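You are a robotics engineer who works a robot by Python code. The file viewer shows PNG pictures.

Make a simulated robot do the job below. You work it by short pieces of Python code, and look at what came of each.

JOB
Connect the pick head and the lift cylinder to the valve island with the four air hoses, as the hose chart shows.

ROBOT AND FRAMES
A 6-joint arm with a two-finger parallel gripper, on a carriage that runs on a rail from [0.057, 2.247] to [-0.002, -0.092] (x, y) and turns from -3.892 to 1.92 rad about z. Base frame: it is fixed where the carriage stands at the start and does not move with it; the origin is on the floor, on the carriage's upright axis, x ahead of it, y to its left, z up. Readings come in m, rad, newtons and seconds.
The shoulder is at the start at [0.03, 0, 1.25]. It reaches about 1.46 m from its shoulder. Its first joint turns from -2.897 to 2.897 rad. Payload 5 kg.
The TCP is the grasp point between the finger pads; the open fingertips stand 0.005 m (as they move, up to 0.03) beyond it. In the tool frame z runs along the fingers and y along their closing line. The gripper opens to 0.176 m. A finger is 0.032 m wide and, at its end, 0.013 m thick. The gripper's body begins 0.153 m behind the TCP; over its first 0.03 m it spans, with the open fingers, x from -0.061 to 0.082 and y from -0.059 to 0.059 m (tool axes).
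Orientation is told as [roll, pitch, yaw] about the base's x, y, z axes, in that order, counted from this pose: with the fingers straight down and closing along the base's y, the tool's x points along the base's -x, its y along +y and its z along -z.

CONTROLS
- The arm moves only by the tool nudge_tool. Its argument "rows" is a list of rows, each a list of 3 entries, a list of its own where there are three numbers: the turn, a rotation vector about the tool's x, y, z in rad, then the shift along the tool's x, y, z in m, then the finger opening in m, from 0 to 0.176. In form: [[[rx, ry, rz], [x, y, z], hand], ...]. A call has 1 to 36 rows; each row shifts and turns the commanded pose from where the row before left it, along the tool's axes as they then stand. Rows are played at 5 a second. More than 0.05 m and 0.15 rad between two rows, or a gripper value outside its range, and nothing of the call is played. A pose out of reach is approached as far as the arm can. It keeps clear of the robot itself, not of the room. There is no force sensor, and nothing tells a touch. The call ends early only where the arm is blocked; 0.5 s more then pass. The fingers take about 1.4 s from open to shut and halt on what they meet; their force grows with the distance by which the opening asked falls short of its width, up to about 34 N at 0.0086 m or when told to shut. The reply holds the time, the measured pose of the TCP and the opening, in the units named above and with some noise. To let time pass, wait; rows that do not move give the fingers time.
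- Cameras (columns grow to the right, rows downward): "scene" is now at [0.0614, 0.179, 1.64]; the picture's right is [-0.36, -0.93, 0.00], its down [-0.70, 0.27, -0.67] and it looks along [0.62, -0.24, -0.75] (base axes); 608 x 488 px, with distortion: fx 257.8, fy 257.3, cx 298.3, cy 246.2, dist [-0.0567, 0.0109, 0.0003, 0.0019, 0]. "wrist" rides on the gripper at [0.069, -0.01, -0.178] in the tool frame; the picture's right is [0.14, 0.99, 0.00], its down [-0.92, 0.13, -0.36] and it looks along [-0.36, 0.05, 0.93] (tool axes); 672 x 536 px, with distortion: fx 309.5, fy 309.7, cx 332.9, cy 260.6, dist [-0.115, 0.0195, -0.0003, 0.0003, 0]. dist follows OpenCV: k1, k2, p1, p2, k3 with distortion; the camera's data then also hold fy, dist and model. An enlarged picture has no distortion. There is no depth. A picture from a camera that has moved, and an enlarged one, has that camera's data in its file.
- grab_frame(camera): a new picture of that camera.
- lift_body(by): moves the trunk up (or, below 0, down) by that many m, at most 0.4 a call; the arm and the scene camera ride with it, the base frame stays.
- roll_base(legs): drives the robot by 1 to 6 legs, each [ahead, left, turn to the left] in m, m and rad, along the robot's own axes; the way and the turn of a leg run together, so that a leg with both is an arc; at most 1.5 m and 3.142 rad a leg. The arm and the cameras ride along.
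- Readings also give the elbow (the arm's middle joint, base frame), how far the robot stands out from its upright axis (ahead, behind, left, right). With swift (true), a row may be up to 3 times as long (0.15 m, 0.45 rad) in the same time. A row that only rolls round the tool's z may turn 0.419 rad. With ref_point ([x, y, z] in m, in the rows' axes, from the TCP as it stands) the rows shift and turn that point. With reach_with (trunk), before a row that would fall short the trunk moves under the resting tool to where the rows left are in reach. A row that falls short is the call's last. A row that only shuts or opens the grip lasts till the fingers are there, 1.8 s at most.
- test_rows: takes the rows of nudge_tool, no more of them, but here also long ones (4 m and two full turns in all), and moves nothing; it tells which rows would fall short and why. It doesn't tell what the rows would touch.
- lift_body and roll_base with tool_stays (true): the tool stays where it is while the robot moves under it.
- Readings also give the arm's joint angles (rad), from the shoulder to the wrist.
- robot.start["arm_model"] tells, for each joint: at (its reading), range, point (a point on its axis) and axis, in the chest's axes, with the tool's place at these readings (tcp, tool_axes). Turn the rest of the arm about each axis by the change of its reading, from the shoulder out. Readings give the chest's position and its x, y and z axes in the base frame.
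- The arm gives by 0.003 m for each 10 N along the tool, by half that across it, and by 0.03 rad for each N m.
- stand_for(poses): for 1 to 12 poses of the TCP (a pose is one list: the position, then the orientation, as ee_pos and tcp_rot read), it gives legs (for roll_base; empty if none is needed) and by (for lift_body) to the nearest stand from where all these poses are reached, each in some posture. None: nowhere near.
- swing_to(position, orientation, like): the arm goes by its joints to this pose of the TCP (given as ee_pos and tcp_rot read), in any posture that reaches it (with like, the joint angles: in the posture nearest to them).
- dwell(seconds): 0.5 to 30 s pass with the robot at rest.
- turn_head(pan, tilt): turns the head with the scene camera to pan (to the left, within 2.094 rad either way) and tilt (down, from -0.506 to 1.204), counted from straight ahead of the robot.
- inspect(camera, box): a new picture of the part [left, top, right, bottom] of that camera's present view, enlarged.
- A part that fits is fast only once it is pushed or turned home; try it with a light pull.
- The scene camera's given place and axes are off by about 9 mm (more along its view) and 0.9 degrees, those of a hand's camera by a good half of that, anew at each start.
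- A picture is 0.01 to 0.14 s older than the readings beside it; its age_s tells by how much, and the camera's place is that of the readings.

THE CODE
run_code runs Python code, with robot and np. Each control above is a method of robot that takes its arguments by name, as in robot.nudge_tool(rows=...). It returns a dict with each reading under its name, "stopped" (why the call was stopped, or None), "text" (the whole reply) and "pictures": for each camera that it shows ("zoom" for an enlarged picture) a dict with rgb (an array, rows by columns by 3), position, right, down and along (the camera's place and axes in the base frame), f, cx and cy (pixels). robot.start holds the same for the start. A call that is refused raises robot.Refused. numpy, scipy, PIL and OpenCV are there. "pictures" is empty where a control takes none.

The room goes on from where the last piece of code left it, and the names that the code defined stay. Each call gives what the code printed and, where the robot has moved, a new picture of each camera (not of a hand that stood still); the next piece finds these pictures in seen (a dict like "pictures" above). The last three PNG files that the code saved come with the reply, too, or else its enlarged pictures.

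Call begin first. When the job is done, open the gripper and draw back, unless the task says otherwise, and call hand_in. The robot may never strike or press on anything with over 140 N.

Request:
begin()

```text
The code runs in /workdir/runs/start0.
t: 0.0
ee_pos: [0.4265, -0.5206, 1.1936]
tcp_rot: [0.001, 0.002, 0.001]
finger_gap: 0.176
joint angles: [0.92, 0.398, 0.0, 1.969, 0.0, 0.775, -0.92]
elbow: [0.2089, -0.234, 1.8333]
trunk travel left (down, up): [-0.217, 0.133]
robot x, y, heading: [0.0026, 0.0032, 0.002]
stands out: [0.497, 0.247, 2.481, 0.64]
chest position: [-0.0001, -0.0005, 1.2502]
chest axes: [[1.0, 0.0, 0.0], [0.0, 1.0, 0.0], [0.0, 0.0, 1.0]]
head pan, tilt: [-0.365, 0.841]
at 0 s; pictures: scene, wrist
```

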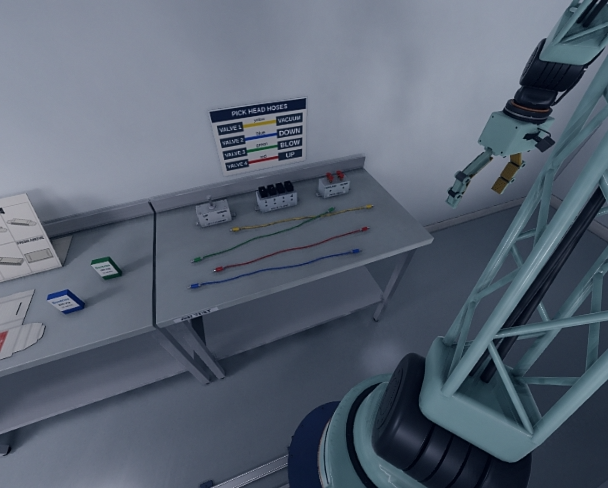

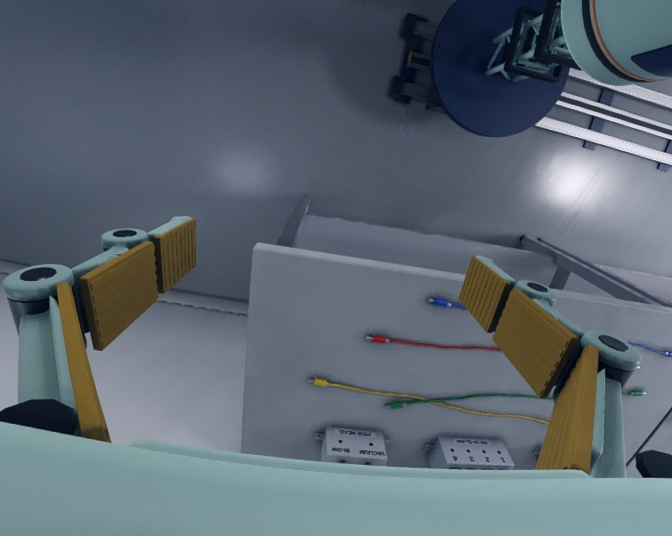

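```python
print(robot.start.keys())
for k,v in robot.start.items():
    if k!='pictures': print(k, v)
for c,p in robot.start['pictures'].items():
    print(c,{k:v for k,v in p.items() if k!='rgb'})
from PIL import Image
r=robot.inspect(camera='scene',box=[195,85,325,185])
Image.fromarray(r['pictures']['zoom']['rgb']).save('a.png')
r=robot.inspect(camera='scene',box=[180,160,390,300])
Image.fromarray(r['pictures']['zoom']['rgb']).save('b.png')
print({k:v for k,v in r['pictures']['zoom'].items() if k!='rgb'}, r['pictures']['zoom']['rgb'].shape)
r=robot.inspect(camera='wrist',box=[290,370,540,480])
Image.fromarray(r['pictures']['zoom']['rgb']).save('c.png')
```

```text
dict_keys(['stopped', 'text', 't', 'ee_pos', 'tcp_rot', 'finger_gap', 'joint angles', 'elbow', 'trunk travel left (down, up)', 'robot x, y, heading', 'stands out', 'chest position', 'chest axes', 'head pan, tilt', 'pictures', 'arm_model'])
stopped None
text t: 0.0
ee_pos: [0.4265, -0.5206, 1.1936]
tcp_rot: [0.001, 0.002, 0.001]
finger_gap: 0.176
joint angles: [0.92, 0.398, 0.0, 1.969, 0.0, 0.775, -0.92]
elbow: [0.2089, -0.234, 1.8333]
trunk travel left (down, up): [-0.217, 0.133]
robot x, y, heading: [0.0026, 0.0032, 0.002]
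stands out: [0.497, 0.247, 2.481, 0.64]
chest position: [-0.0001, -0.0005, 1.2502]
chest axes: [[1.0, 0.0, 0.0], [0.0, 1.0, 0.0], [0.0, 0.0, 1.0]]
head pan, tilt: [-0.365, 0.841]
t 0.0
ee_pos [0.4265, -0.5206, 1.1936]
tcp_rot [0.001, 0.002, 0.001]
finger_gap 0.176
joint angles [0.92, 0.398, 0.0, 1.969, 0.0, 0.775, -0.92]
elbow [0.2089, -0.234, 1.8333]
trunk travel left (down, up) [-0.217, 0.133]
robot x, y, heading [0.0026, 0.0032, 0.002]
stands out [0.497, 0.247, 2.481, 0.64]
chest position [-0.0001, -0.0005, 1.2502]
chest axes [[1.0, 0.0, 0.0], [0.0, 1.0, 0.0], [0.0, 0.0, 1.0]]
head pan, tilt [-0.365, 0.841]
arm_model {'at': [0.91926, 0.39811, 0.0, 1.96925, -0.00017, 0.77423, -0.91909], 'range': [[-2.86234, 2.86234], [-1.46608, 2.05949], [0.0, 0.0], [0.03491, 2.56563], [-2.86234, 2.86234], [-2.00713, 2.00713], [-3.00197, 3.00197]], 'point': [[0.03, 0.0, -0.178], [0.03, 0.0, 0.0], [0.0758, -0.0601, 0.1796], [0.2079, -0.2333, 0.5813], [0.2913, -0.3425, 0.5052], [0.4269, -0.5203, 0.2765], [0.4269, -0.5203, 0.2065]], 'axis': [[0.0, 0.0, -1.0], [0.7951, 0.6065, 0.0], [0.0, 0.0, 0.0], [0.7951, 0.6065, 0.0], [0.424, -0.5559, -0.715], [0.795, 0.6066, -0.0001], [-0.0002, 0.0, -1.0]], 'slides': [False, False, False, False, False, False, False], 'tcp': [0.4268, -0.5203, -0.0565], 'tool_axes': [[-1.0, -0.0001, 0.0002], [-0.0001, 1.0, 0.0], [-0.0002, 0.0, -1.0]]}
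scene {'position': array([0.0614, 0.179 , 1.64  ]), 'right': array([-0.3561, -0.9344,  0.    ]), 'down': array([-0.6967,  0.2655, -0.6664]), 'along': array([ 0.6227, -0.2373, -0.7456]), 'f': 257.8, 'cx': 298.3, 'cy': 246.2, 'fy': 257.3, 'dist': array([-0.0567,  0.0109,  0.0003,  0.0019,  0.    ]), 'model': 'radial', 'age_s': 0.032}
wrist {'position': array([ 0.3583, -0.5298,  1.3722]), 'right': array([-0.1383,  0.9904, -0.    ]), 'down': array([0.9233, 0.129 , 0.3617]), 'along': array([ 0.3582,  0.05  , -0.9323]), 'f': 309.5, 'cx': 332.9, 'cy': 260.6, 'fy': 309.7, 'dist': array([-0.115 ,  0.0195, -0.0003,  0.0003,  0.    ]), 'model': 'radial', 'age_s': 0.026}
{'position': array([0.0614, 0.179 , 1.64  ]), 'right': array([-0.3561, -0.9344,  0.    ]), 'down': array([-0.6967,  0.2655, -0.6664]), 'along': array([ 0.6227, -0.2373, -0.7456]), 'f': 733.9, 'cx': 344.1, 'cy': 290.6, 'age_s': 0.032} (486, 608, 3)
at 0 s; pictures: a.png, b.png, c.png
```

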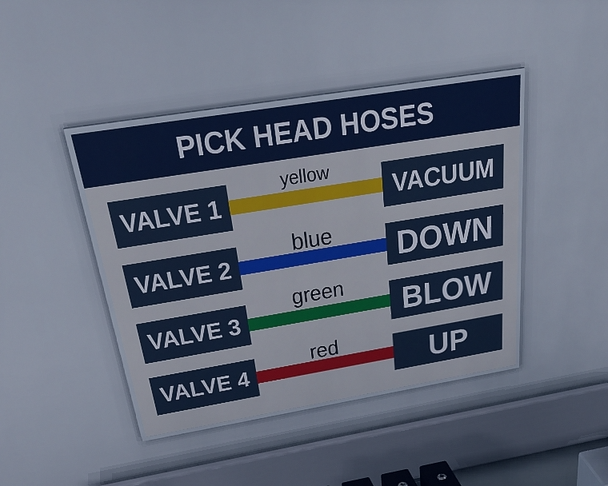

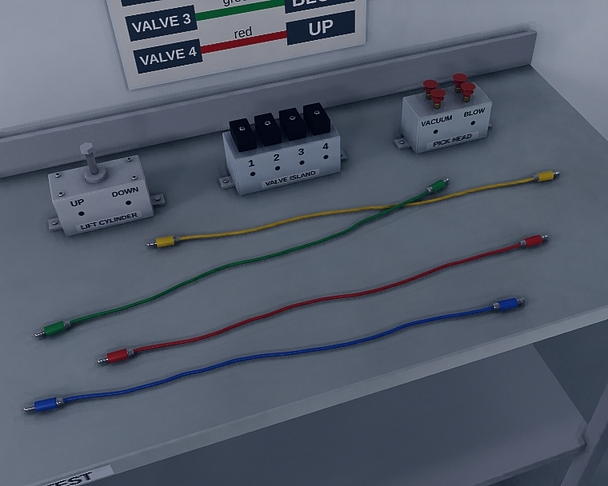

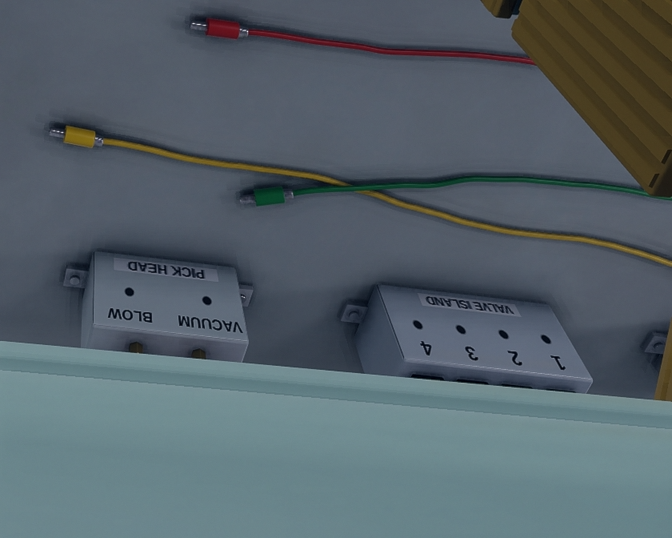

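```python
import cv2
from scipy.spatial.transform import Rotation as Rot
np.set_printoptions(precision=4,suppress=True)
def cam_R(p): return np.array([p['right'],p['down'],p['along']]).T
def ray(p,uv):
    uv=np.array(uv,float)
    if 'dist' in p and p.get('dist') is not None:
        K=np.array([[p['f'],0,p['cx']],[0,p.get('fy',p['f']),p['cy']],[0,0,1]])
        xy=cv2.undistortPointsIter(uv.reshape(1,1,2),K,np.array(p['dist']),None,None,(cv2.TERM_CRITERIA_COUNT|cv2.TERM_CRITERIA_EPS,100,1e-9)).ravel()
    else:
        xy=np.array([(uv[0]-p['cx'])/p['f'],(uv[1]-p['cy'])/p.get('fy',p['f'])])
    d=cam_R(p)@np.array([xy[0],xy[1],1.]); return np.array(p['position']),d/np.linalg.norm(d)
def proj(p,X):
    X=np.array(X,float).reshape(-1,3)
    c=(X-p['position'])@cam_R(p)
    K=np.array([[p['f'],0,p['cx']],[0,p.get('fy',p['f']),p['cy']],[0,0,1]])
    d=np.array(p['dist']) if p.get('dist') is not None else np.zeros(5)
    return cv2.projectPoints(c,np.zeros(3),np.zeros(3),K,d)[0].reshape(-1,2)
def tri(rays):
    A=np.zeros((3,3));b=np.zeros(3)
    for o,d in rays:
        M=np.eye(3)-np.outer(d,d);A+=M;b+=M@o
    X=np.linalg.solve(A,b)
    return X,[float(np.linalg.norm(np.cross(X-o,d))) for o,d in rays]
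def onz(p,uv,z):
    o,d=ray(p,uv); return o+d*(z-o[2])/d[2]
def zoom(cam,box,name):
    p=robot.inspect(camera=cam,box=[int(b) for b in box])['pictures']['zoom']
    Image.fromarray(p['rgb']).save(name); return p
s0=robot.start['pictures']['scene'];w0=robot.start['pictures']['wrist']
za=zoom('scene',[185,180,255,236],'a.png')
zb=zoom('scene',[245,170,315,226],'b.png')
zc=zoom('scene',[305,160,385,224],'c.png')
for n,a,b in [('yR',(370,206),(319,382)),('rR',(365,229),(379,339)),('gR',(331,210),(397,405)),('bR',(356,251),(441,302)),('gL',(198,259),(637,393)),('corner',(432,238),(255,245))]:
    print(n,tri([ray(s0,a),ray(w0,b)]))
```

```text
yR (array([ 0.8487, -0.4922,  0.8438]), [0.001020306005563772, 0.0010203060055634214])
rR (array([ 0.7163, -0.3848,  0.8461]), [0.0010302216333910482, 0.0010302216333910987])
gR (array([ 0.8943, -0.3044,  0.8415]), [0.0034314025879388834, 0.003431402587938822])
bR (array([ 0.6149, -0.2819,  0.8493]), [0.0006644079745115791, 0.0006644079745113997])
gL (array([0.8116, 0.3265, 0.8437]), [0.004603314459354702, 0.004603314459354719])
corner (array([ 0.5653, -0.6464,  0.8287]), [0.008905293892661972, 0.008905293892661837])
at 0 s; pictures: a.png, b.png, c.png
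```

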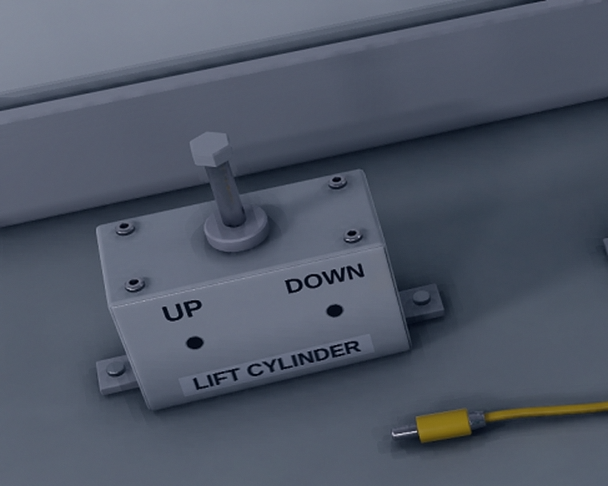

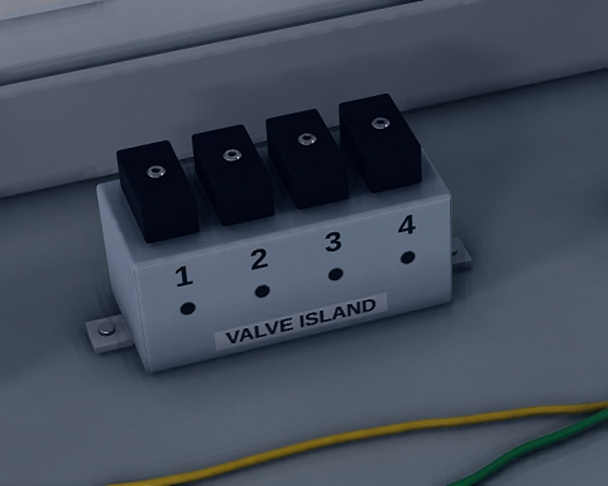

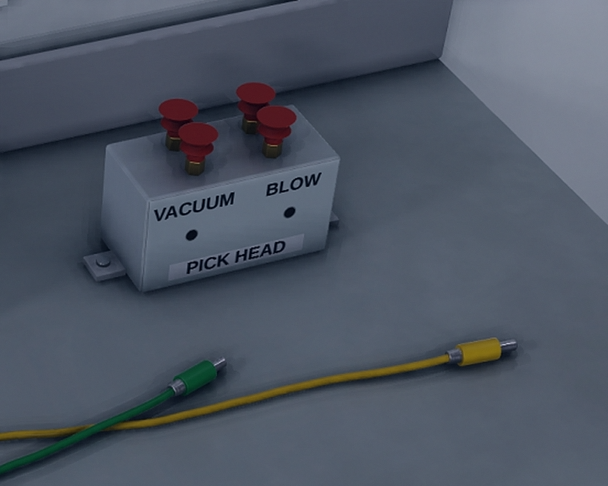

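```python
R0=np.diag([-1.,1,-1])
def Rrpy(r): return Rot.from_euler('xyz',r).as_matrix()@R0
def rpyR(R): return Rot.from_matrix(R@R0.T).as_euler('xyz')
rs=[robot.grab_frame(camera='wrist') for i in range(8)]
print(rs[0].keys()); print(rs[0]['text'])
for r in rs: print(r['t'],r['ee_pos'],r['tcp_rot'],r['finger_gap'],r['pictures']['wrist']['position'],r['pictures']['wrist']['along'],r['joint angles'])
```

```text
dict_keys(['stopped', 'text', 'taken', 'pictures'])
taken
Traceback (most recent call last):
  File "code3", line 7, in <module>
    for r in rs: print(r['t'],r['ee_pos'],r['tcp_rot'],r['finger_gap'],r['pictures']['wrist']['position'],r['pictures']['wrist']['along'],r['joint angles'])
                       ~^^^^^
KeyError: 't'
at 0 s; pictures: none, as the robot has not moved
```

```python
for r in rs[:4]: print({k:v for k,v in r['pictures']['wrist'].items() if k in('position','along','right','age_s')})
for i in range(8):
    r=robot.dwell(seconds=0.5); p=robot.grab_frame(camera='wrist')['pictures']['wrist']
    print(r['t'],r['ee_pos'],r['tcp_rot'],r['finger_gap'],p['position'],p['along'],p['right'],r['joint angles'])
```

```text
{'position': array([ 0.3583, -0.5298,  1.3722]), 'right': array([-0.1383,  0.9904, -0.    ]), 'along': array([ 0.3582,  0.05  , -0.9323]), 'age_s': 0.026}
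{'position': array([ 0.3583, -0.5298,  1.3722]), 'right': array([-0.1383,  0.9904, -0.    ]), 'along': array([ 0.3582,  0.05  , -0.9323]), 'age_s': 0.026}
{'position': array([ 0.3583, -0.5298,  1.3722]), 'right': array([-0.1383,  0.9904, -0.    ]), 'along': array([ 0.3582,  0.05  , -0.9323]), 'age_s': 0.026}
{'position': array([ 0.3583, -0.5298,  1.3722]), 'right': array([-0.1383,  0.9904, -0.    ]), 'along': array([ 0.3582,  0.05  , -0.9323]), 'age_s': 0.026}
0.5 [0.4264, -0.5207, 1.1936] [0.001, 0.002, 0.001] 0.176 [ 0.3582 -0.5298  1.3722] [ 0.3581  0.05   -0.9323] [-0.1384  0.9904 -0.    ] [0.92, 0.398, 0.0, 1.969, 0.0, 0.775, -0.92]
1.0 [0.4265, -0.5207, 1.1936] [0.001, 0.002, 0.001] 0.176 [ 0.3583 -0.5298  1.3722] [ 0.3582  0.05   -0.9323] [-0.1383  0.9904 -0.    ] [0.92, 0.398, 0.0, 1.969, 0.0, 0.775, -0.92]
1.5 [0.4265, -0.5207, 1.1936] [0.001, 0.002, 0.001] 0.176 [ 0.3583 -0.5298  1.3722] [ 0.3581  0.05   -0.9323] [-0.1383  0.9904 -0.    ] [0.92, 0.398, 0.0, 1.969, 0.0, 0.775, -0.92]
2.0 [0.4265, -0.5206, 1.1936] [0.001, 0.002, 0.001] 0.176 [ 0.3583 -0.5298  1.3722] [ 0.3582  0.05   -0.9323] [-0.1383  0.9904 -0.    ] [0.92, 0.398, 0.0, 1.969, 0.0, 0.775, -0.92]
2.5 [0.4265, -0.5206, 1.1936] [0.001, 0.002, 0.001] 0.176 [ 0.3583 -0.5298  1.3722] [ 0.3581  0.05   -0.9323] [-0.1383  0.9904 -0.    ] [0.92, 0.398, 0.0, 1.969, 0.0, 0.775, -0.92]
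3.1 [0.4265, -0.5207, 1.1936] [0.001, 0.002, 0.001] 0.176 [ 0.3583 -0.5298  1.3722] [ 0.3582  0.05   -0.9323] [-0.1383  0.9904 -0.    ] [0.92, 0.398, 0.0, 1.969, 0.0, 0.775, -0.92]
3.6 [0.4265, -0.5206, 1.1936] [0.001, 0.002, 0.001] 0.176 [ 0.3583 -0.5298  1.3722] [ 0.3581  0.05   -0.9323] [-0.1383  0.9904 -0.    ] [0.92, 0.398, 0.0, 1.969, 0.0, 0.775, -0.92]
4.1 [0.4265, -0.5206, 1.1936] [0.001, 0.002, 0.001] 0.176 [ 0.3583 -0.5298  1.3722] [ 0.3582  0.05   -0.9323] [-0.1383  0.9904 -0.    ] [0.92, 0.398, 0.0, 1.969, 0.0, 0.775, -0.92]
at 4 s; pictures: scene, wrist
```

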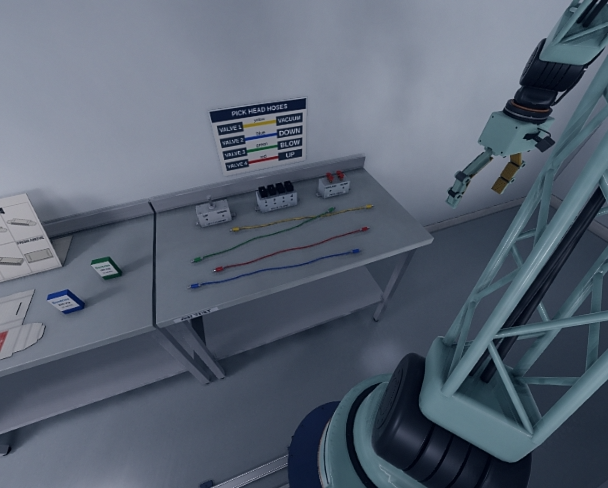

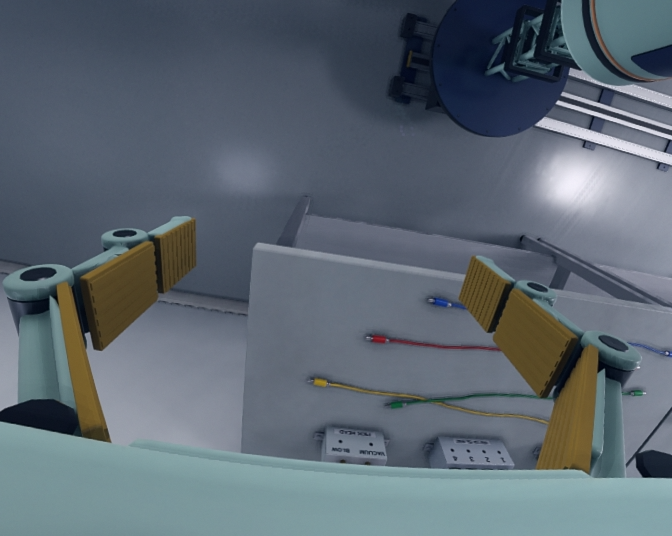

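```python
def orth(R):
    U,_,Vt=np.linalg.svd(R); return U@Vt
Rtc=R0.T@orth(cam_R(w0)); ptc=R0.T@(w0['position']-np.array([0.4267,-0.5205,1.1936]))
print(Rtc,ptc)
def toolpose(p):
    R=orth(cam_R(p))@Rtc.T
    return p['position']-R@ptc,R
def wpic(): return robot.grab_frame(camera='wrist')['pictures']['wrist']
def spic(): return robot.grab_frame(camera='scene')['pictures']['scene']
def meas(): return toolpose(wpic())
C={'p':np.array([0.4267,-0.5205,1.1936]),'R':R0.copy(),'g':0.176}
def mkrows(p0,Ra,p1,Rb,g,step=0.03,astep=0.12):
    rv=Rot.from_matrix(Ra.T@Rb).as_rotvec()
    n=max(1,int(np.ceil(np.linalg.norm(p1-p0)/step-1e-9)),int(np.ceil(np.linalg.norm(rv)/astep-1e-9)))
    rows=[];R=Ra.copy()
    for i in range(n):
        rows.append([list(map(float,rv/n)),list(map(float,R.T@(p1-p0)/n)),float(g)])
        R=R@Rot.from_rotvec(rv/n).as_matrix()
    return rows
last={}
def play(rows):
    global last
    for i in range(0,len(rows),36):
        last=robot.nudge_tool(rows=rows[i:i+36])
        if last['stopped']:
            print('STOPPED',last['stopped'],last['text']); return False
    return True
def go(p=None,R=None,g=None,step=0.03,astep=0.12,quiet=False):
    p=C['p'] if p is None else np.array(p,float); R=C['R'] if R is None else R; g=C['g'] if g is None else g
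    ok=play(mkrows(C['p'],C['R'],p,R,g,step,astep))
    C.update(p=p.copy(),R=R.copy(),g=g)
    pm,Rm=meas()
    if not ok: C.update(p=pm,R=Rm)
    if not quiet: print('t',last['t'],'at',pm,'err mm',(pm-p)*1000,'rot err',Rot.from_matrix(Rm@R.T).as_rotvec(),'gap',last['finger_gap'])
    return ok
def grip(g):
    go(g=g)
pics={}
ims=[]
for g in [0.176,0.06,0.02,0.0]:
    grip(g)
    z=robot.inspect(camera='scene',box=[425,120,555,224])['pictures']['zoom']; pics[('s',g)]=z
    pics[('w',g)]=wpic(); ims.append(z['rgb'])
Image.fromarray(np.vstack([np.hstack(ims[:2]),np.hstack(ims[2:])])).save('a.png')
Image.fromarray(np.hstack([pics[('w',0.06)]['rgb'],pics[('w',0.02)]['rgb']])).save('b.png')
print(last['text'])
```

```text
[[ 0.1383 -0.9233 -0.3582]
 [ 0.9904  0.129   0.05  ]
 [ 0.     -0.3617  0.9323]] [ 0.0684 -0.0093 -0.1786]
t 4.3 at [ 0.4267 -0.5205  1.1936] err mm [-0.0166 -0.001  -0.0064] rot err [-0.      0.0001  0.    ] gap 0.176
t 5.7 at [ 0.4267 -0.5205  1.1936] err mm [-0.017  -0.0011 -0.0066] rot err [-0.      0.0001  0.    ] gap 0.0598
t 6.5 at [ 0.4267 -0.5205  1.1936] err mm [-0.0166 -0.001  -0.0064] rot err [-0.      0.0001  0.    ] gap 0.0199
t 7.3 at [ 0.4266 -0.5205  1.1936] err mm [-0.1166 -0.001  -0.0064] rot err [-0.      0.0001  0.    ] gap 0.0
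t: 7.3
ee_pos: [0.4265, -0.5207, 1.1936]
tcp_rot: [0.001, 0.002, 0.001]
finger_gap: 0.0
joint angles: [0.92, 0.398, 0.0, 1.969, 0.0, 0.775, -0.92]
elbow: [0.2089, -0.234, 1.8333]
joints allow a turn about the tool's z of: [3.84, -2.094]
trunk travel left (down, up): [-0.217, 0.133]
robot x, y, heading: [0.0026, 0.0032, 0.002]
stands out: [0.497, 0.247, 2.481, 0.593]
chest position: [-0.0001, -0.0005, 1.2502]
chest axes: [[1.0, 0.0, 0.0], [0.0, 1.0, 0.0], [0.0, 0.0, 1.0]]
head pan, tilt: [-0.365, 0.841]
at 7 s; pictures: scene, wrist, a.png, b.png
```

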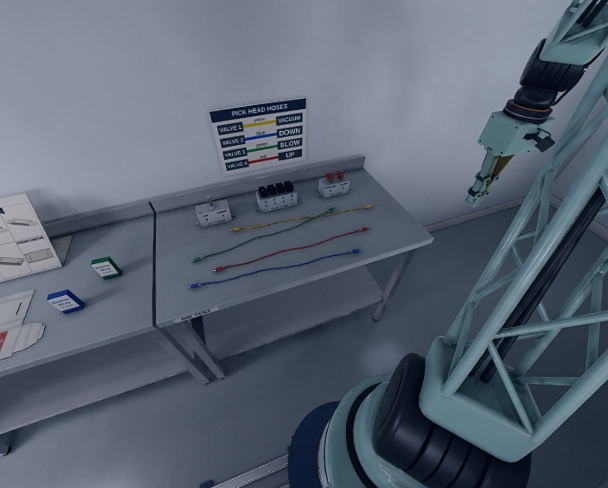

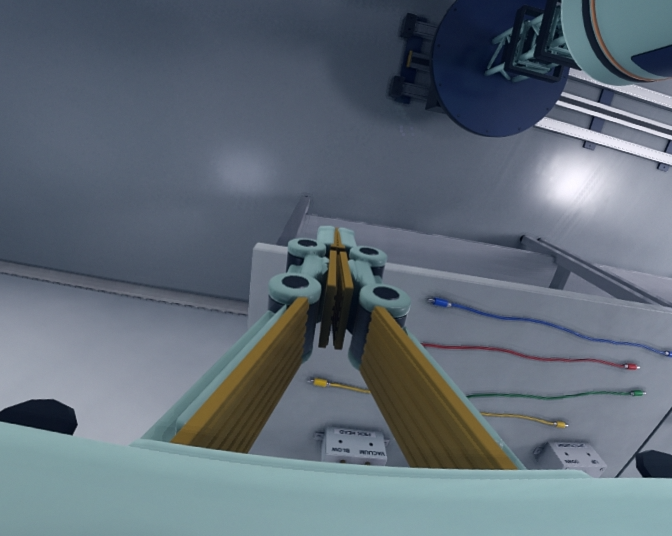

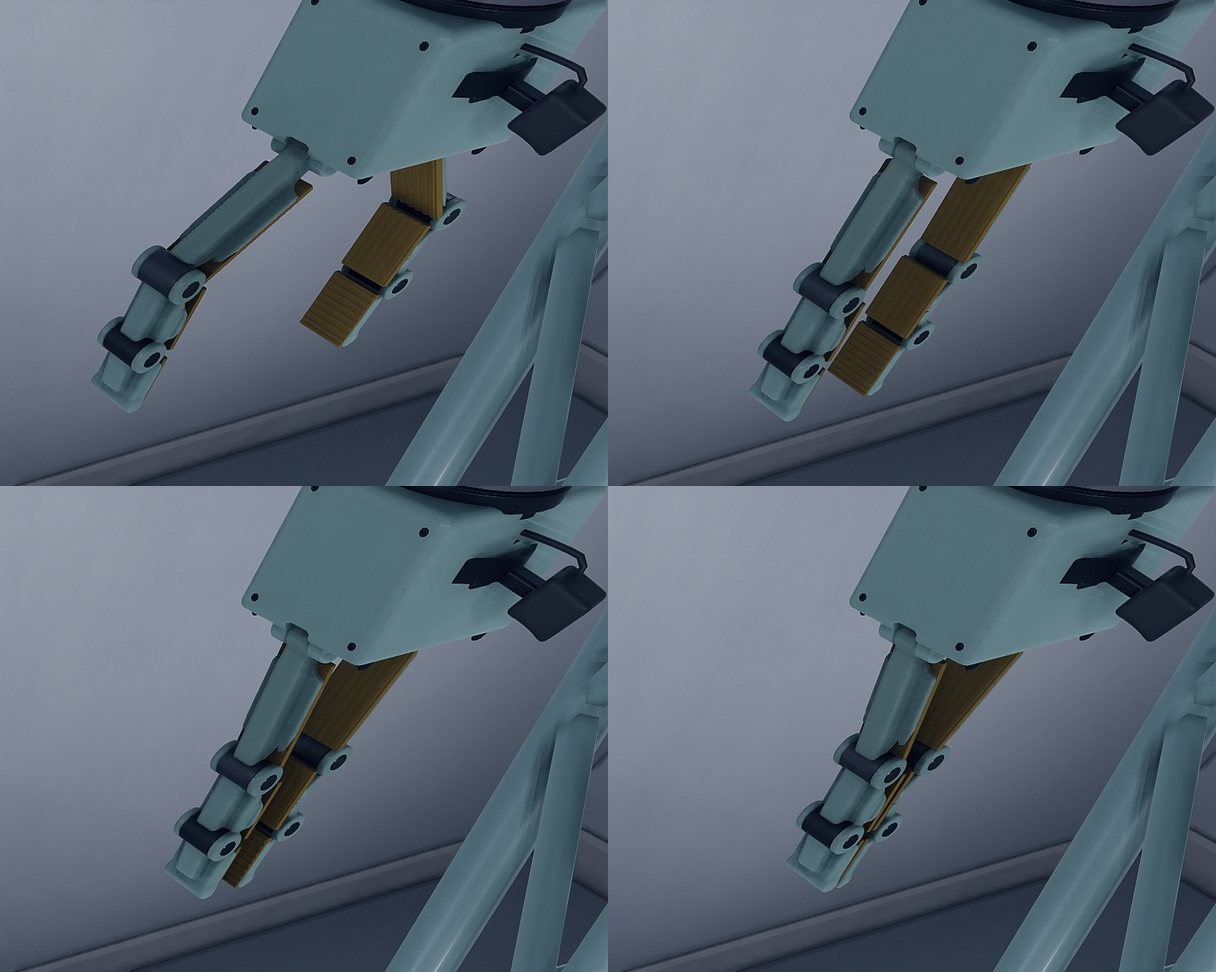

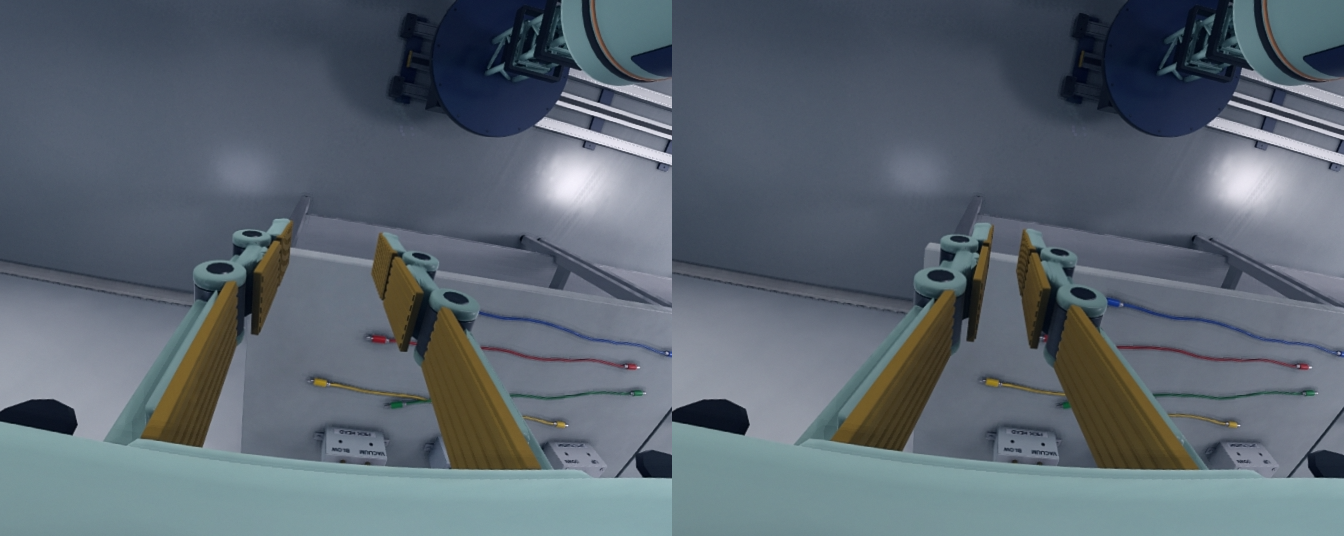

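```python
P=C['p']
for g,uv in [(0.176,(341,346)),(0.06,(866-608,395)),(0.02,(238,886-486)),(0.0,(836-608,888-486))]:
    o,d=ray(pics[('s',g)],uv)
    # near corner of the far pad: x=P.x-0.016, y=P.y-g/2
    X,e=tri([(o,d),(np.array([P[0]-0.016,P[1]-g/2,0]),np.array([0,0,1.]))])
    print(g,X-P,e)
for n,p,uv in [('UP',za,(194,343)),('DOWN',za,(334,310)),('1',zb,(188,308)),('2',zb,(262,291)),('3',zb,(335,274)),('4',zb,(407,257)),('VAC',zc,(191,235)),('BLOW',zc,(289,212))]:
    print(n,onz(p,uv,0.88))
for n,p,uv in [('cylL',za,(148,408)),('cylR',za,(411,349)),('vL',zb,(148,372)),('vR',zb,(451,302)),('pL',zc,(142,292)),('pR',zc,(326,249)),('back',zc,(440,60))]:
    print(n,onz(p,uv,0.835))
grip(0.06)
go([0.62,-0.3,1.15],Rrpy([0,0,0]))
go([0.82,-0.1,1.05],Rrpy([0,-0.3,0]))
print(last['text'])
```

```text
0.176 [-0.0107 -0.0856 -0.0066] [0.0058048165510428745, 0.005804816551042939]
0.06 [-0.0113 -0.0277 -0.0313] [0.005193847044009236, 0.005193847044009272]
0.02 [-0.0117 -0.0078 -0.0294] [0.004870001245551437, 0.004870001245551557]
0.0 [-0.0118  0.0022 -0.0281] [0.004764884300373406, 0.004764884300373364]
UP [0.9875 0.2574 0.88  ]
DOWN [0.9875 0.1855 0.88  ]
1 [ 0.986  -0.0152  0.88  ]
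2 [ 0.9857 -0.0567  0.88  ]
3 [ 0.9855 -0.0983  0.88  ]
4 [ 0.9854 -0.1402  0.88  ]
VAC [ 0.9834 -0.3405  0.88  ]
BLOW [ 0.9833 -0.4125  0.88  ]
cylL [0.999  0.2916 0.835 ]
cylR [0.9954 0.1522 0.835 ]
vL [0.9953 0.0094 0.835 ]
vR [ 0.9925 -0.1685  0.835 ]
pL [ 0.992  -0.3128  0.835 ]
pR [ 0.9903 -0.4514  0.835 ]
back [ 1.1732 -0.6489  0.835 ]
t 8.3 at [ 0.4267 -0.5205  1.1936] err mm [-0.0166 -0.001  -0.0064] rot err [-0.      0.0001  0.    ] gap 0.06
t 10.8 at [ 0.6202 -0.3016  1.1528] err mm [ 0.1933 -1.617   2.8086] rot err [-0.0066  0.0079 -0.0005] gap 0.06
t 13.5 at [ 0.8185 -0.1015  1.0495] err mm [-1.4508 -1.4978 -0.4714] rot err [ 0.0016 -0.0002  0.0006] gap 0.06
t: 13.5
ee_pos: [0.8184, -0.1007, 1.0491]
tcp_rot: [0.0, -0.299, 0.003]
finger_gap: 0.06
joint angles: [0.145, 0.628, 0.0, 1.976, 0.178, 0.246, -0.314]
elbow: [0.4425, -0.062, 1.7514]
joints allow a turn about the tool's z of: [3.316, -2.618]
trunk travel left (down, up): [-0.217, 0.133]
robot x, y, heading: [0.0026, 0.0032, 0.002]
stands out: [0.843, 0.247, 2.481, 0.325]
chest position: [0.0001, -0.0006, 1.2502]
chest axes: [[1.0, -0.0001, -0.0001], [0.0001, 1.0, 0.0001], [0.0001, -0.0001, 1.0]]
head pan, tilt: [-0.365, 0.841]
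at 13 s; pictures: scene, wrist
```

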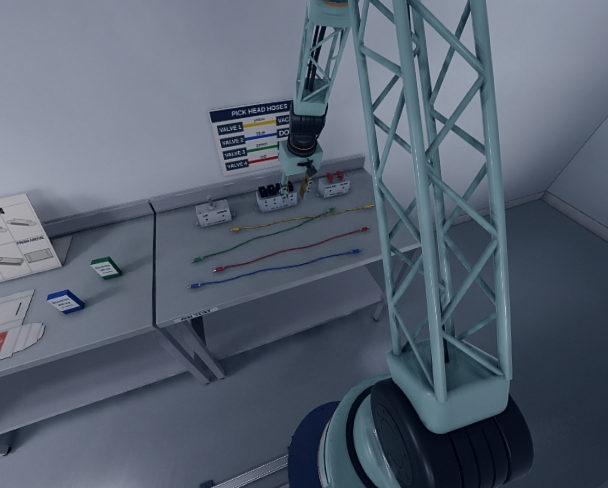

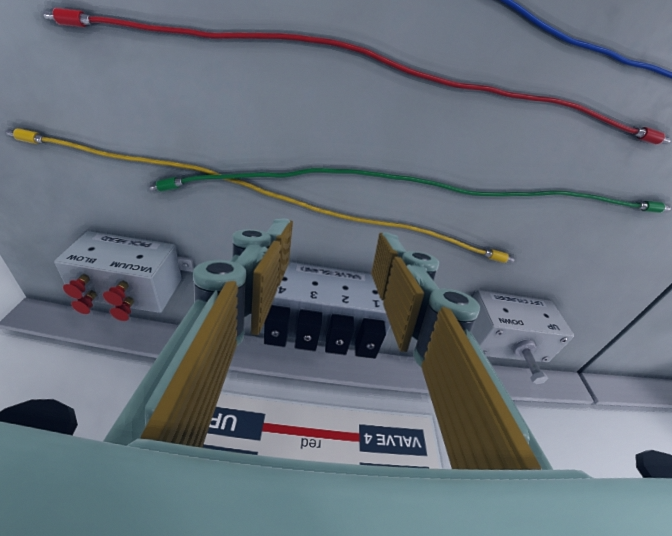

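```python
def zat(cam,X,name=None,w=None,base=None):
    base=base or (wpic() if cam=='wrist' else spic())
    H,W=base['rgb'].shape[:2]
    w=w or W/6; h=w*H/W
    u,v=proj(base,X)[0]
    l=np.clip(u-w/2,0,W-w); t=np.clip(v-h/2,0,H-h)
    p=robot.inspect(camera=cam,box=[int(l),int(t),int(l+w),int(t+h)])['pictures']['zoom']
    if name: Image.fromarray(p['rgb']).save(name)
    return p
go([0.89,-0.08,0.96],Rrpy([0,-0.3,0]),g=0.12)
p1=zat('wrist',[0.99,-0.078,0.875],'a.png',w=200)
p2=zat('wrist',[0.99,-0.058,0.875],'b.png')
p3=zat('wrist',[0.92,0.14,0.845],'c.png')
```

```text
t 14.8 at [ 0.8864 -0.082   0.9568] err mm [-3.599  -2.0027 -3.2021] rot err [-0.0001  0.0067  0.001 ] gap 0.1196
at 15 s; pictures: scene, wrist, a.png, b.png, c.png
```

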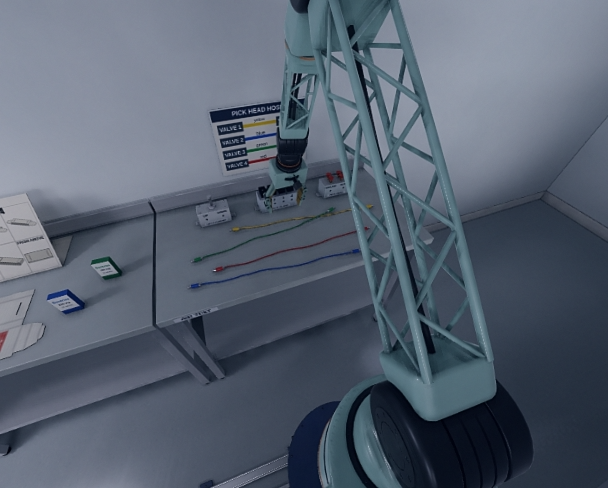

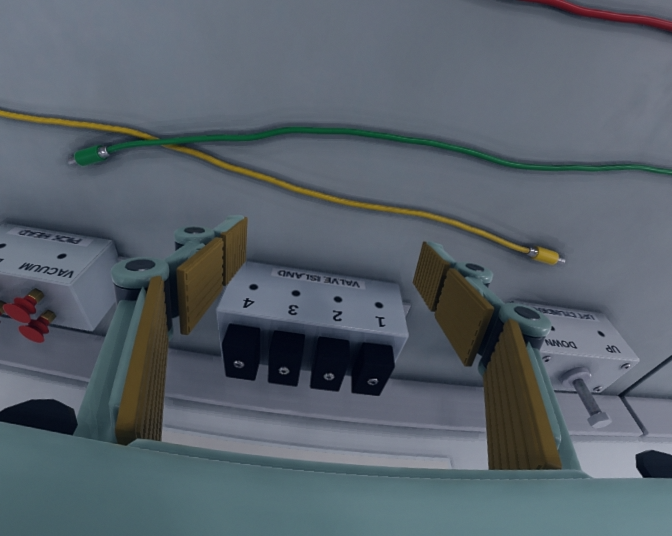

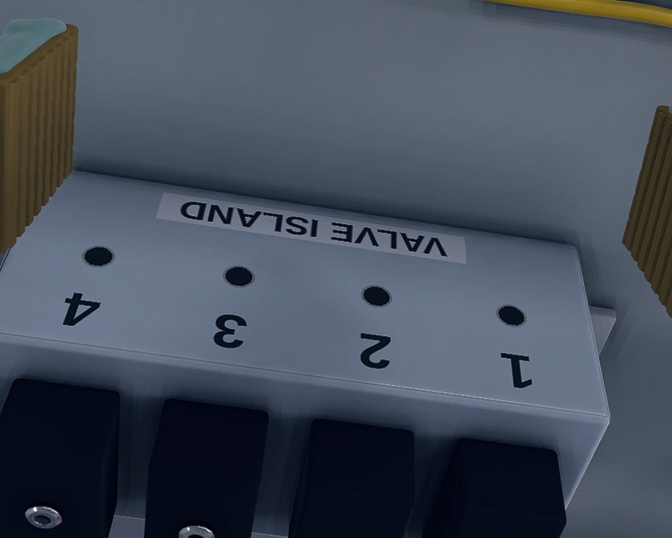

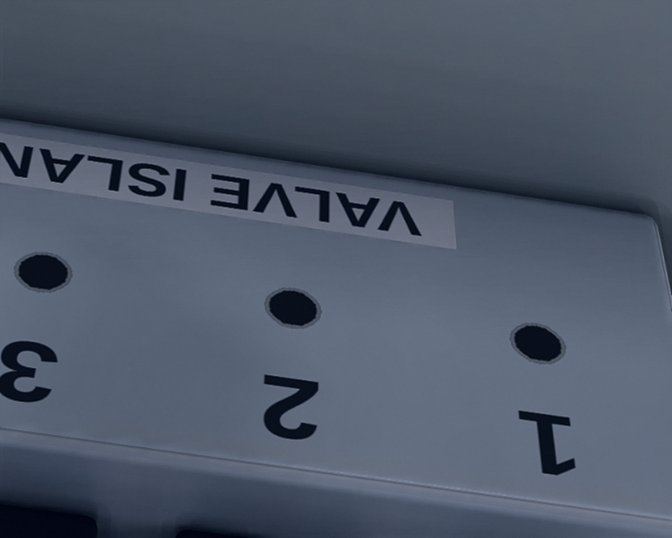

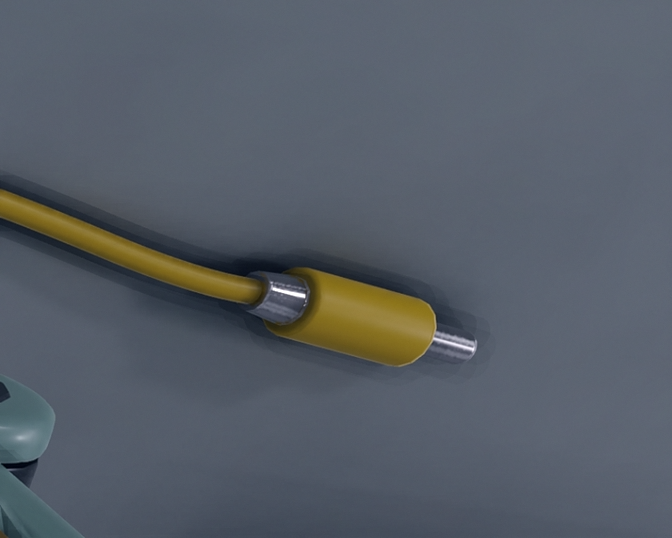

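```python
tp=C['p'].copy();tR=C['R'].copy()
def show(tag):
    pm,Rm=meas(); print(tag,'err mm',(pm-tp)*1000,'rot',Rot.from_matrix(Rm@tR.T).as_rotvec()); return pm,Rm
robot.dwell(seconds=1); show('dwell')
play([[[0,0,0],[0,0,0],C['g']]]*3); pm,Rm=show('zero')
for i in range(4):
    play(mkrows(pm,Rm,tp,tR,C['g'])); pm,Rm=show('corr%d'%i)
for d in [0.001,0.001,0.001,-0.001,-0.001,-0.001]:
    play([[[0,0,0],[0,d,0],C['g']]]); show('y%g'%d)
```

```text
dwell err mm [-3.4613 -1.0393 -2.4176] rot [-0.0003  0.0017  0.0026]
zero err mm [-3.4602 -1.045  -2.417 ] rot [-0.0003  0.0017  0.0025]
corr0 err mm [1.3222 1.493  0.7372] rot [-0.0002  0.0013  0.0011]
corr1 err mm [ 1.1268 -2.1502 -0.3838] rot [ 0.0004 -0.001  -0.0052]
corr2 err mm [-0.7508  1.6479  0.4613] rot [-0.0007 -0.0023  0.0029]
corr3 err mm [-0.2743  0.451  -0.5589] rot [-0.0002  0.0004  0.004 ]
y0.001 err mm [ 0.1706  0.3486 -1.7794] rot [-0.0001 -0.0011  0.0023]
y0.001 err mm [0.145  2.1264 0.4204] rot [-0.0008 -0.0003  0.003 ]
y0.001 err mm [ 1.179   2.5386 -0.7541] rot [-0.0001 -0.0013  0.0047]
y-0.001 err mm [0.1625 0.874  0.8399] rot [-0.0008  0.0004  0.0008]
y-0.001 err mm [0.8336 1.2655 0.099 ] rot [ 0.0003 -0.0009  0.0027]
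y-0.001 err mm [ 1.2142  0.1165 -0.3343] rot [ 0.0003 -0.0015  0.0031]
at 22 s; pictures: scene, wrist
```

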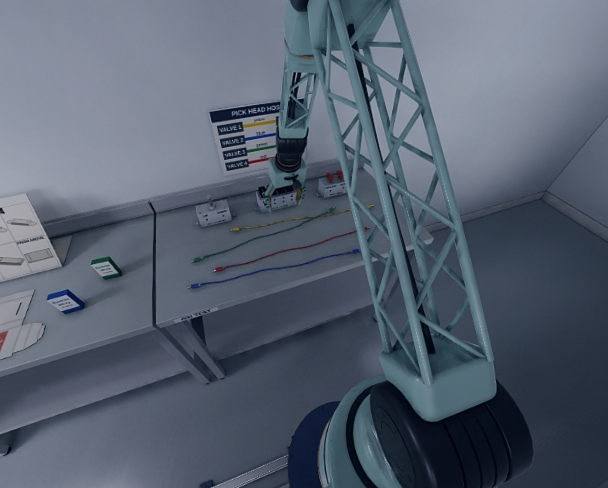

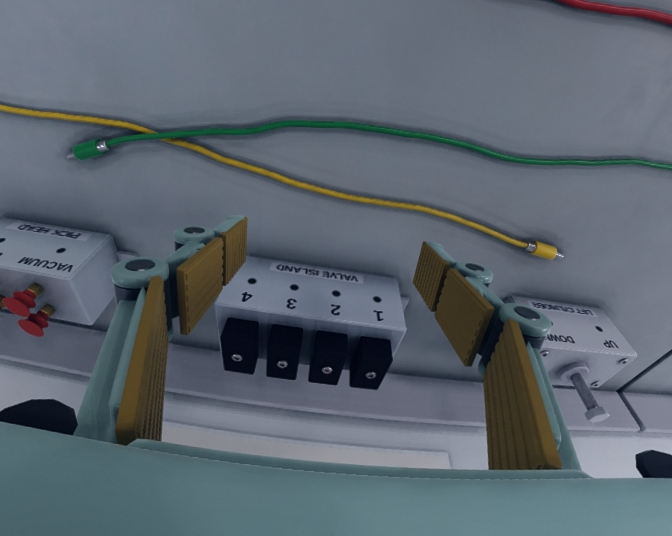

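```python
for k in range(2):
    robot.dwell(seconds=0.5); show('d')
for d in [0.001,-0.001,0.0002,-0.0002]:
    play([[[0,0,0],[0,d,0],C['g']]]); show('y%g t=%g'%(d,last['t']))
    for k in range(3):
        robot.dwell(seconds=0.5); show('   d')
print(last['text'])
```

```text
d err mm [ 1.192   0.1614 -0.3553] rot [ 0.0002 -0.0013  0.0029]
d err mm [ 1.2979  0.161  -0.4507] rot [ 0.0002 -0.0013  0.0029]
y0.001 t=23.6 err mm [ 0.8103  1.5765 -0.9314] rot [-0.0006 -0.0007  0.0023]
   d err mm [ 0.7278  1.4165 -1.0151] rot [-0.0005 -0.0008  0.0025]
   d err mm [ 0.7337  1.4162 -0.9105] rot [-0.0005 -0.0009  0.0025]
   d err mm [ 0.7278  1.4165 -1.0151] rot [-0.0005 -0.0008  0.0025]
y-0.001 t=25.6 err mm [ 0.9522 -0.1813 -0.2318] rot [-0.0001 -0.0024  0.0028]
   d err mm [ 0.9341 -0.0138 -0.2482] rot [-0.0001 -0.0022  0.0026]
   d err mm [ 0.9341 -0.0138 -0.2482] rot [-0.0001 -0.0022  0.0026]
   d err mm [ 0.9282 -0.0135 -0.2528] rot [-0.0001 -0.0022  0.0026]
y0.0002 t=27.3 err mm [ 0.9282 -0.0135 -0.2528] rot [-0.0001 -0.0022  0.0026]
   d err mm [ 0.9282 -0.0135 -0.2528] rot [-0.0001 -0.0022  0.0026]
   d err mm [ 0.929  -0.0194 -0.3526] rot [-0.0001 -0.0022  0.0025]
   d err mm [ 0.9341 -0.0138 -0.2482] rot [-0.0001 -0.0022  0.0026]
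y-0.0002 t=29.1 err mm [ 0.9282 -0.0135 -0.2528] rot [-0.0001 -0.0022  0.0026]
   d err mm [ 0.9282 -0.0135 -0.2528] rot [-0.0001 -0.0022  0.0026]
   d err mm [ 0.9282 -0.0135 -0.2528] rot [-0.0001 -0.0022  0.0026]
   d err mm [ 0.9341 -0.0138 -0.2482] rot [-0.0001 -0.0022  0.0026]
t: 29.1
ee_pos: [0.893, -0.0807, 0.9622]
tcp_rot: [0.001, -0.301, 0.004]
finger_gap: 0.1196
joint angles: [0.105, 0.805, 0.0, 1.829, 0.148, 0.213, -0.246]
elbow: [0.5272, -0.0535, 1.6675]
joints allow a turn about the tool's z of: [3.316, -2.793]
trunk travel left (down, up): [-0.217, 0.133]
robot x, y, heading: [0.0026, 0.0032, 0.002]
stands out: [0.914, 0.247, 2.481, 0.325]
chest position: [-0.0001, -0.0005, 1.2502]
chest axes: [[1.0, 0.0, 0.0], [0.0, 1.0, 0.0], [0.0, 0.0, 1.0]]
head pan, tilt: [-0.365, 0.841]
at 31 s; pictures: scene, wrist
```

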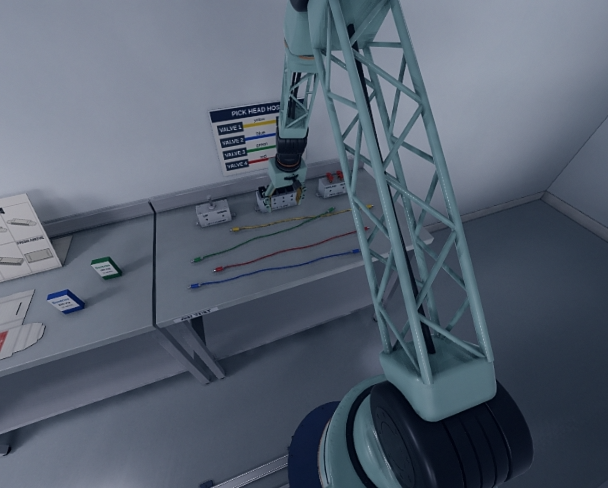

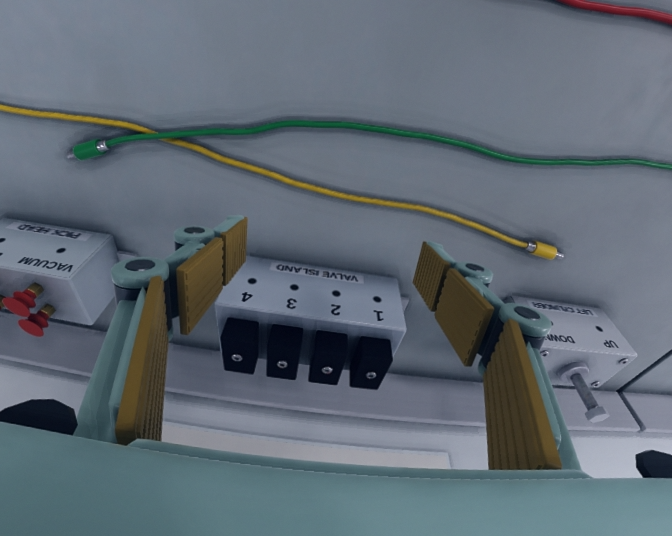

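```python
def blobs(p,minA=80,maxA=20000):
    g=cv2.cvtColor(p['rgb'],cv2.COLOR_RGB2GRAY).astype(np.float32)
    g=cv2.GaussianBlur(g,(0,0),0.8)
    out=[]
    bg=cv2.morphologyEx(g,cv2.MORPH_CLOSE,cv2.getStructuringElement(cv2.MORPH_ELLIPSE,(75,75)))
    m=(g<0.55*bg).astype(np.uint8)
    cs,_=cv2.findContours(m,cv2.RETR_EXTERNAL,cv2.CHAIN_APPROX_NONE)
    for c in cs:
        A=cv2.contourArea(c)
        if A<minA or A>maxA or len(c)<10: continue
        (x,y),(a,b),ang=cv2.fitEllipse(c)
        if a<=0: continue
        if abs(A/(np.pi*a*b/4)-1)>0.04: continue
        t=np.radians(ang);q=c[:,0,:]-[x,y]
        u=q@[np.cos(t),np.sin(t)]/(a/2);v=q@[-np.sin(t),np.cos(t)]/(b/2)
        if np.std(np.hypot(u,v))*b/2>0.8: continue
        M=cv2.moments(c)
        out.append((M['m10']/M['m00'],M['m01']/M['m00'],a+1,b+1))
    return out
box=[236,230,396,358]
cum=np.zeros(3)
for d in [[0,0,0],[0,.001,0],[0,.001,0],[0,.001,0],[0,-.001,0],[0,-.001,0],[0,-.001,0],[0.001,0,0],[0.001,0,0],[-0.001,0,0],[-0.001,0,0],[0,.0004,0],[0,.0004,0],[0,.0004,0],[0,-.0012,0]]:
    play([[[0,0,0],d,C['g']]]); r=robot.dwell(seconds=0.5); cum+=d
    p=robot.inspect(camera='wrist',box=box)['pictures']['zoom']
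    b=sorted(blobs(p)); b=np.array(b)
    o,dd=ray(p,b[1,:2]); X=o+dd*(0.99-o[0])/dd[0]
    print(cum*1000,len(b),b[:,:2].mean(0).round(2),'cam',((toolpose(p)[0]-tp)*1000).round(1),'ee',((r['ee_pos']-tp)*1000).round(1),'X',(X*1000).round(1))
print(p['f'])
```

```text
[0. 0. 0.] 4 [333.48 250.05] cam [ 0.9 -0.  -0.3] ee [ 3.  -0.7  2.2] X [ 990.  -108.5  885.8]
[0. 1. 0.] 4 [329.89 248.49] cam [ 1.5  1.  -0.4] ee [2.7 0.7 1.1] X [ 990.  -108.3  885.4]
[0. 2. 0.] 4 [324.33 249.44] cam [ 0.3  2.1 -0.4] ee [2.2 3.  0.6] X [ 990.  -108.8  884.8]
[0. 3. 0.] 4 [320.77 247.8 ] cam [ 0.9  4.3 -0.1] ee [2.5 3.1 0.4] X [ 990.  -107.4  885.2]
[0. 2. 0.] 4 [324.59 249.12] cam [0.5 1.9 0.6] ee [2.  2.8 1.4] X [ 990.  -108.9  885.8]
[0. 1. 0.] 4 [330.09 248.01] cam [1.  0.7 0.8] ee [2.5 2.2 0.5] X [ 990.  -108.9  885.8]
[0. 0. 0.] 4 [334.19 246.62] cam [1.5 0.2 1.8] ee [1.7 0.3 2. ] X [ 990.  -108.1  887. ]
[1. 0. 0.] 4 [331.68 250.51] cam [1.  1.1 0.1] ee [0.3 0.6 2. ] X [ 990.  -107.5  886.1]
[2. 0. 0.] 4 [333.28 257.51] cam [-1.2 -0.5 -1. ] ee [-0.1  0.7  1. ] X [ 990.  -108.7  885.3]
[1. 0. 0.] 4 [335.13 254.7 ] cam [ 0.1 -0.1  0.6] ee [-0.4 -1.1  1.8] X [ 990.  -108.1  887.2]
[0. 0. 0.] 4 [333.82 247.69] cam [1.5 0.1 1.2] ee [ 1.4 -0.5  2.3] X [ 990.  -108.2  886.8]
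[0.  0.4 0. ] 4 [333.85 247.61] cam [1.5 0.1 1.2] ee [ 1.4 -0.5  2.3] X [ 990.  -108.2  886.7]
[0.  0.8 0. ] 4 [333.5  250.37] cam [ 1.1  0.6 -0.3] ee [1.3 0.2 1. ] X [ 990.  -107.8  885.7]
[0.  1.2 0. ] 4 [333.52 250.27] cam [ 1.1  0.6 -0.2] ee [1.3 0.2 1.1] X [ 990.  -107.8  885.8]
[0. 0. 0.] 4 [333.55 250.3 ] cam [ 1.1  0.6 -0.2] ee [1.3 0.2 1.1] X [ 990.  -107.8  885.8]
1273.2
at 45 s; pictures: scene, wrist, 166_zoom.png, 169_zoom.png, 172_zoom.png
```

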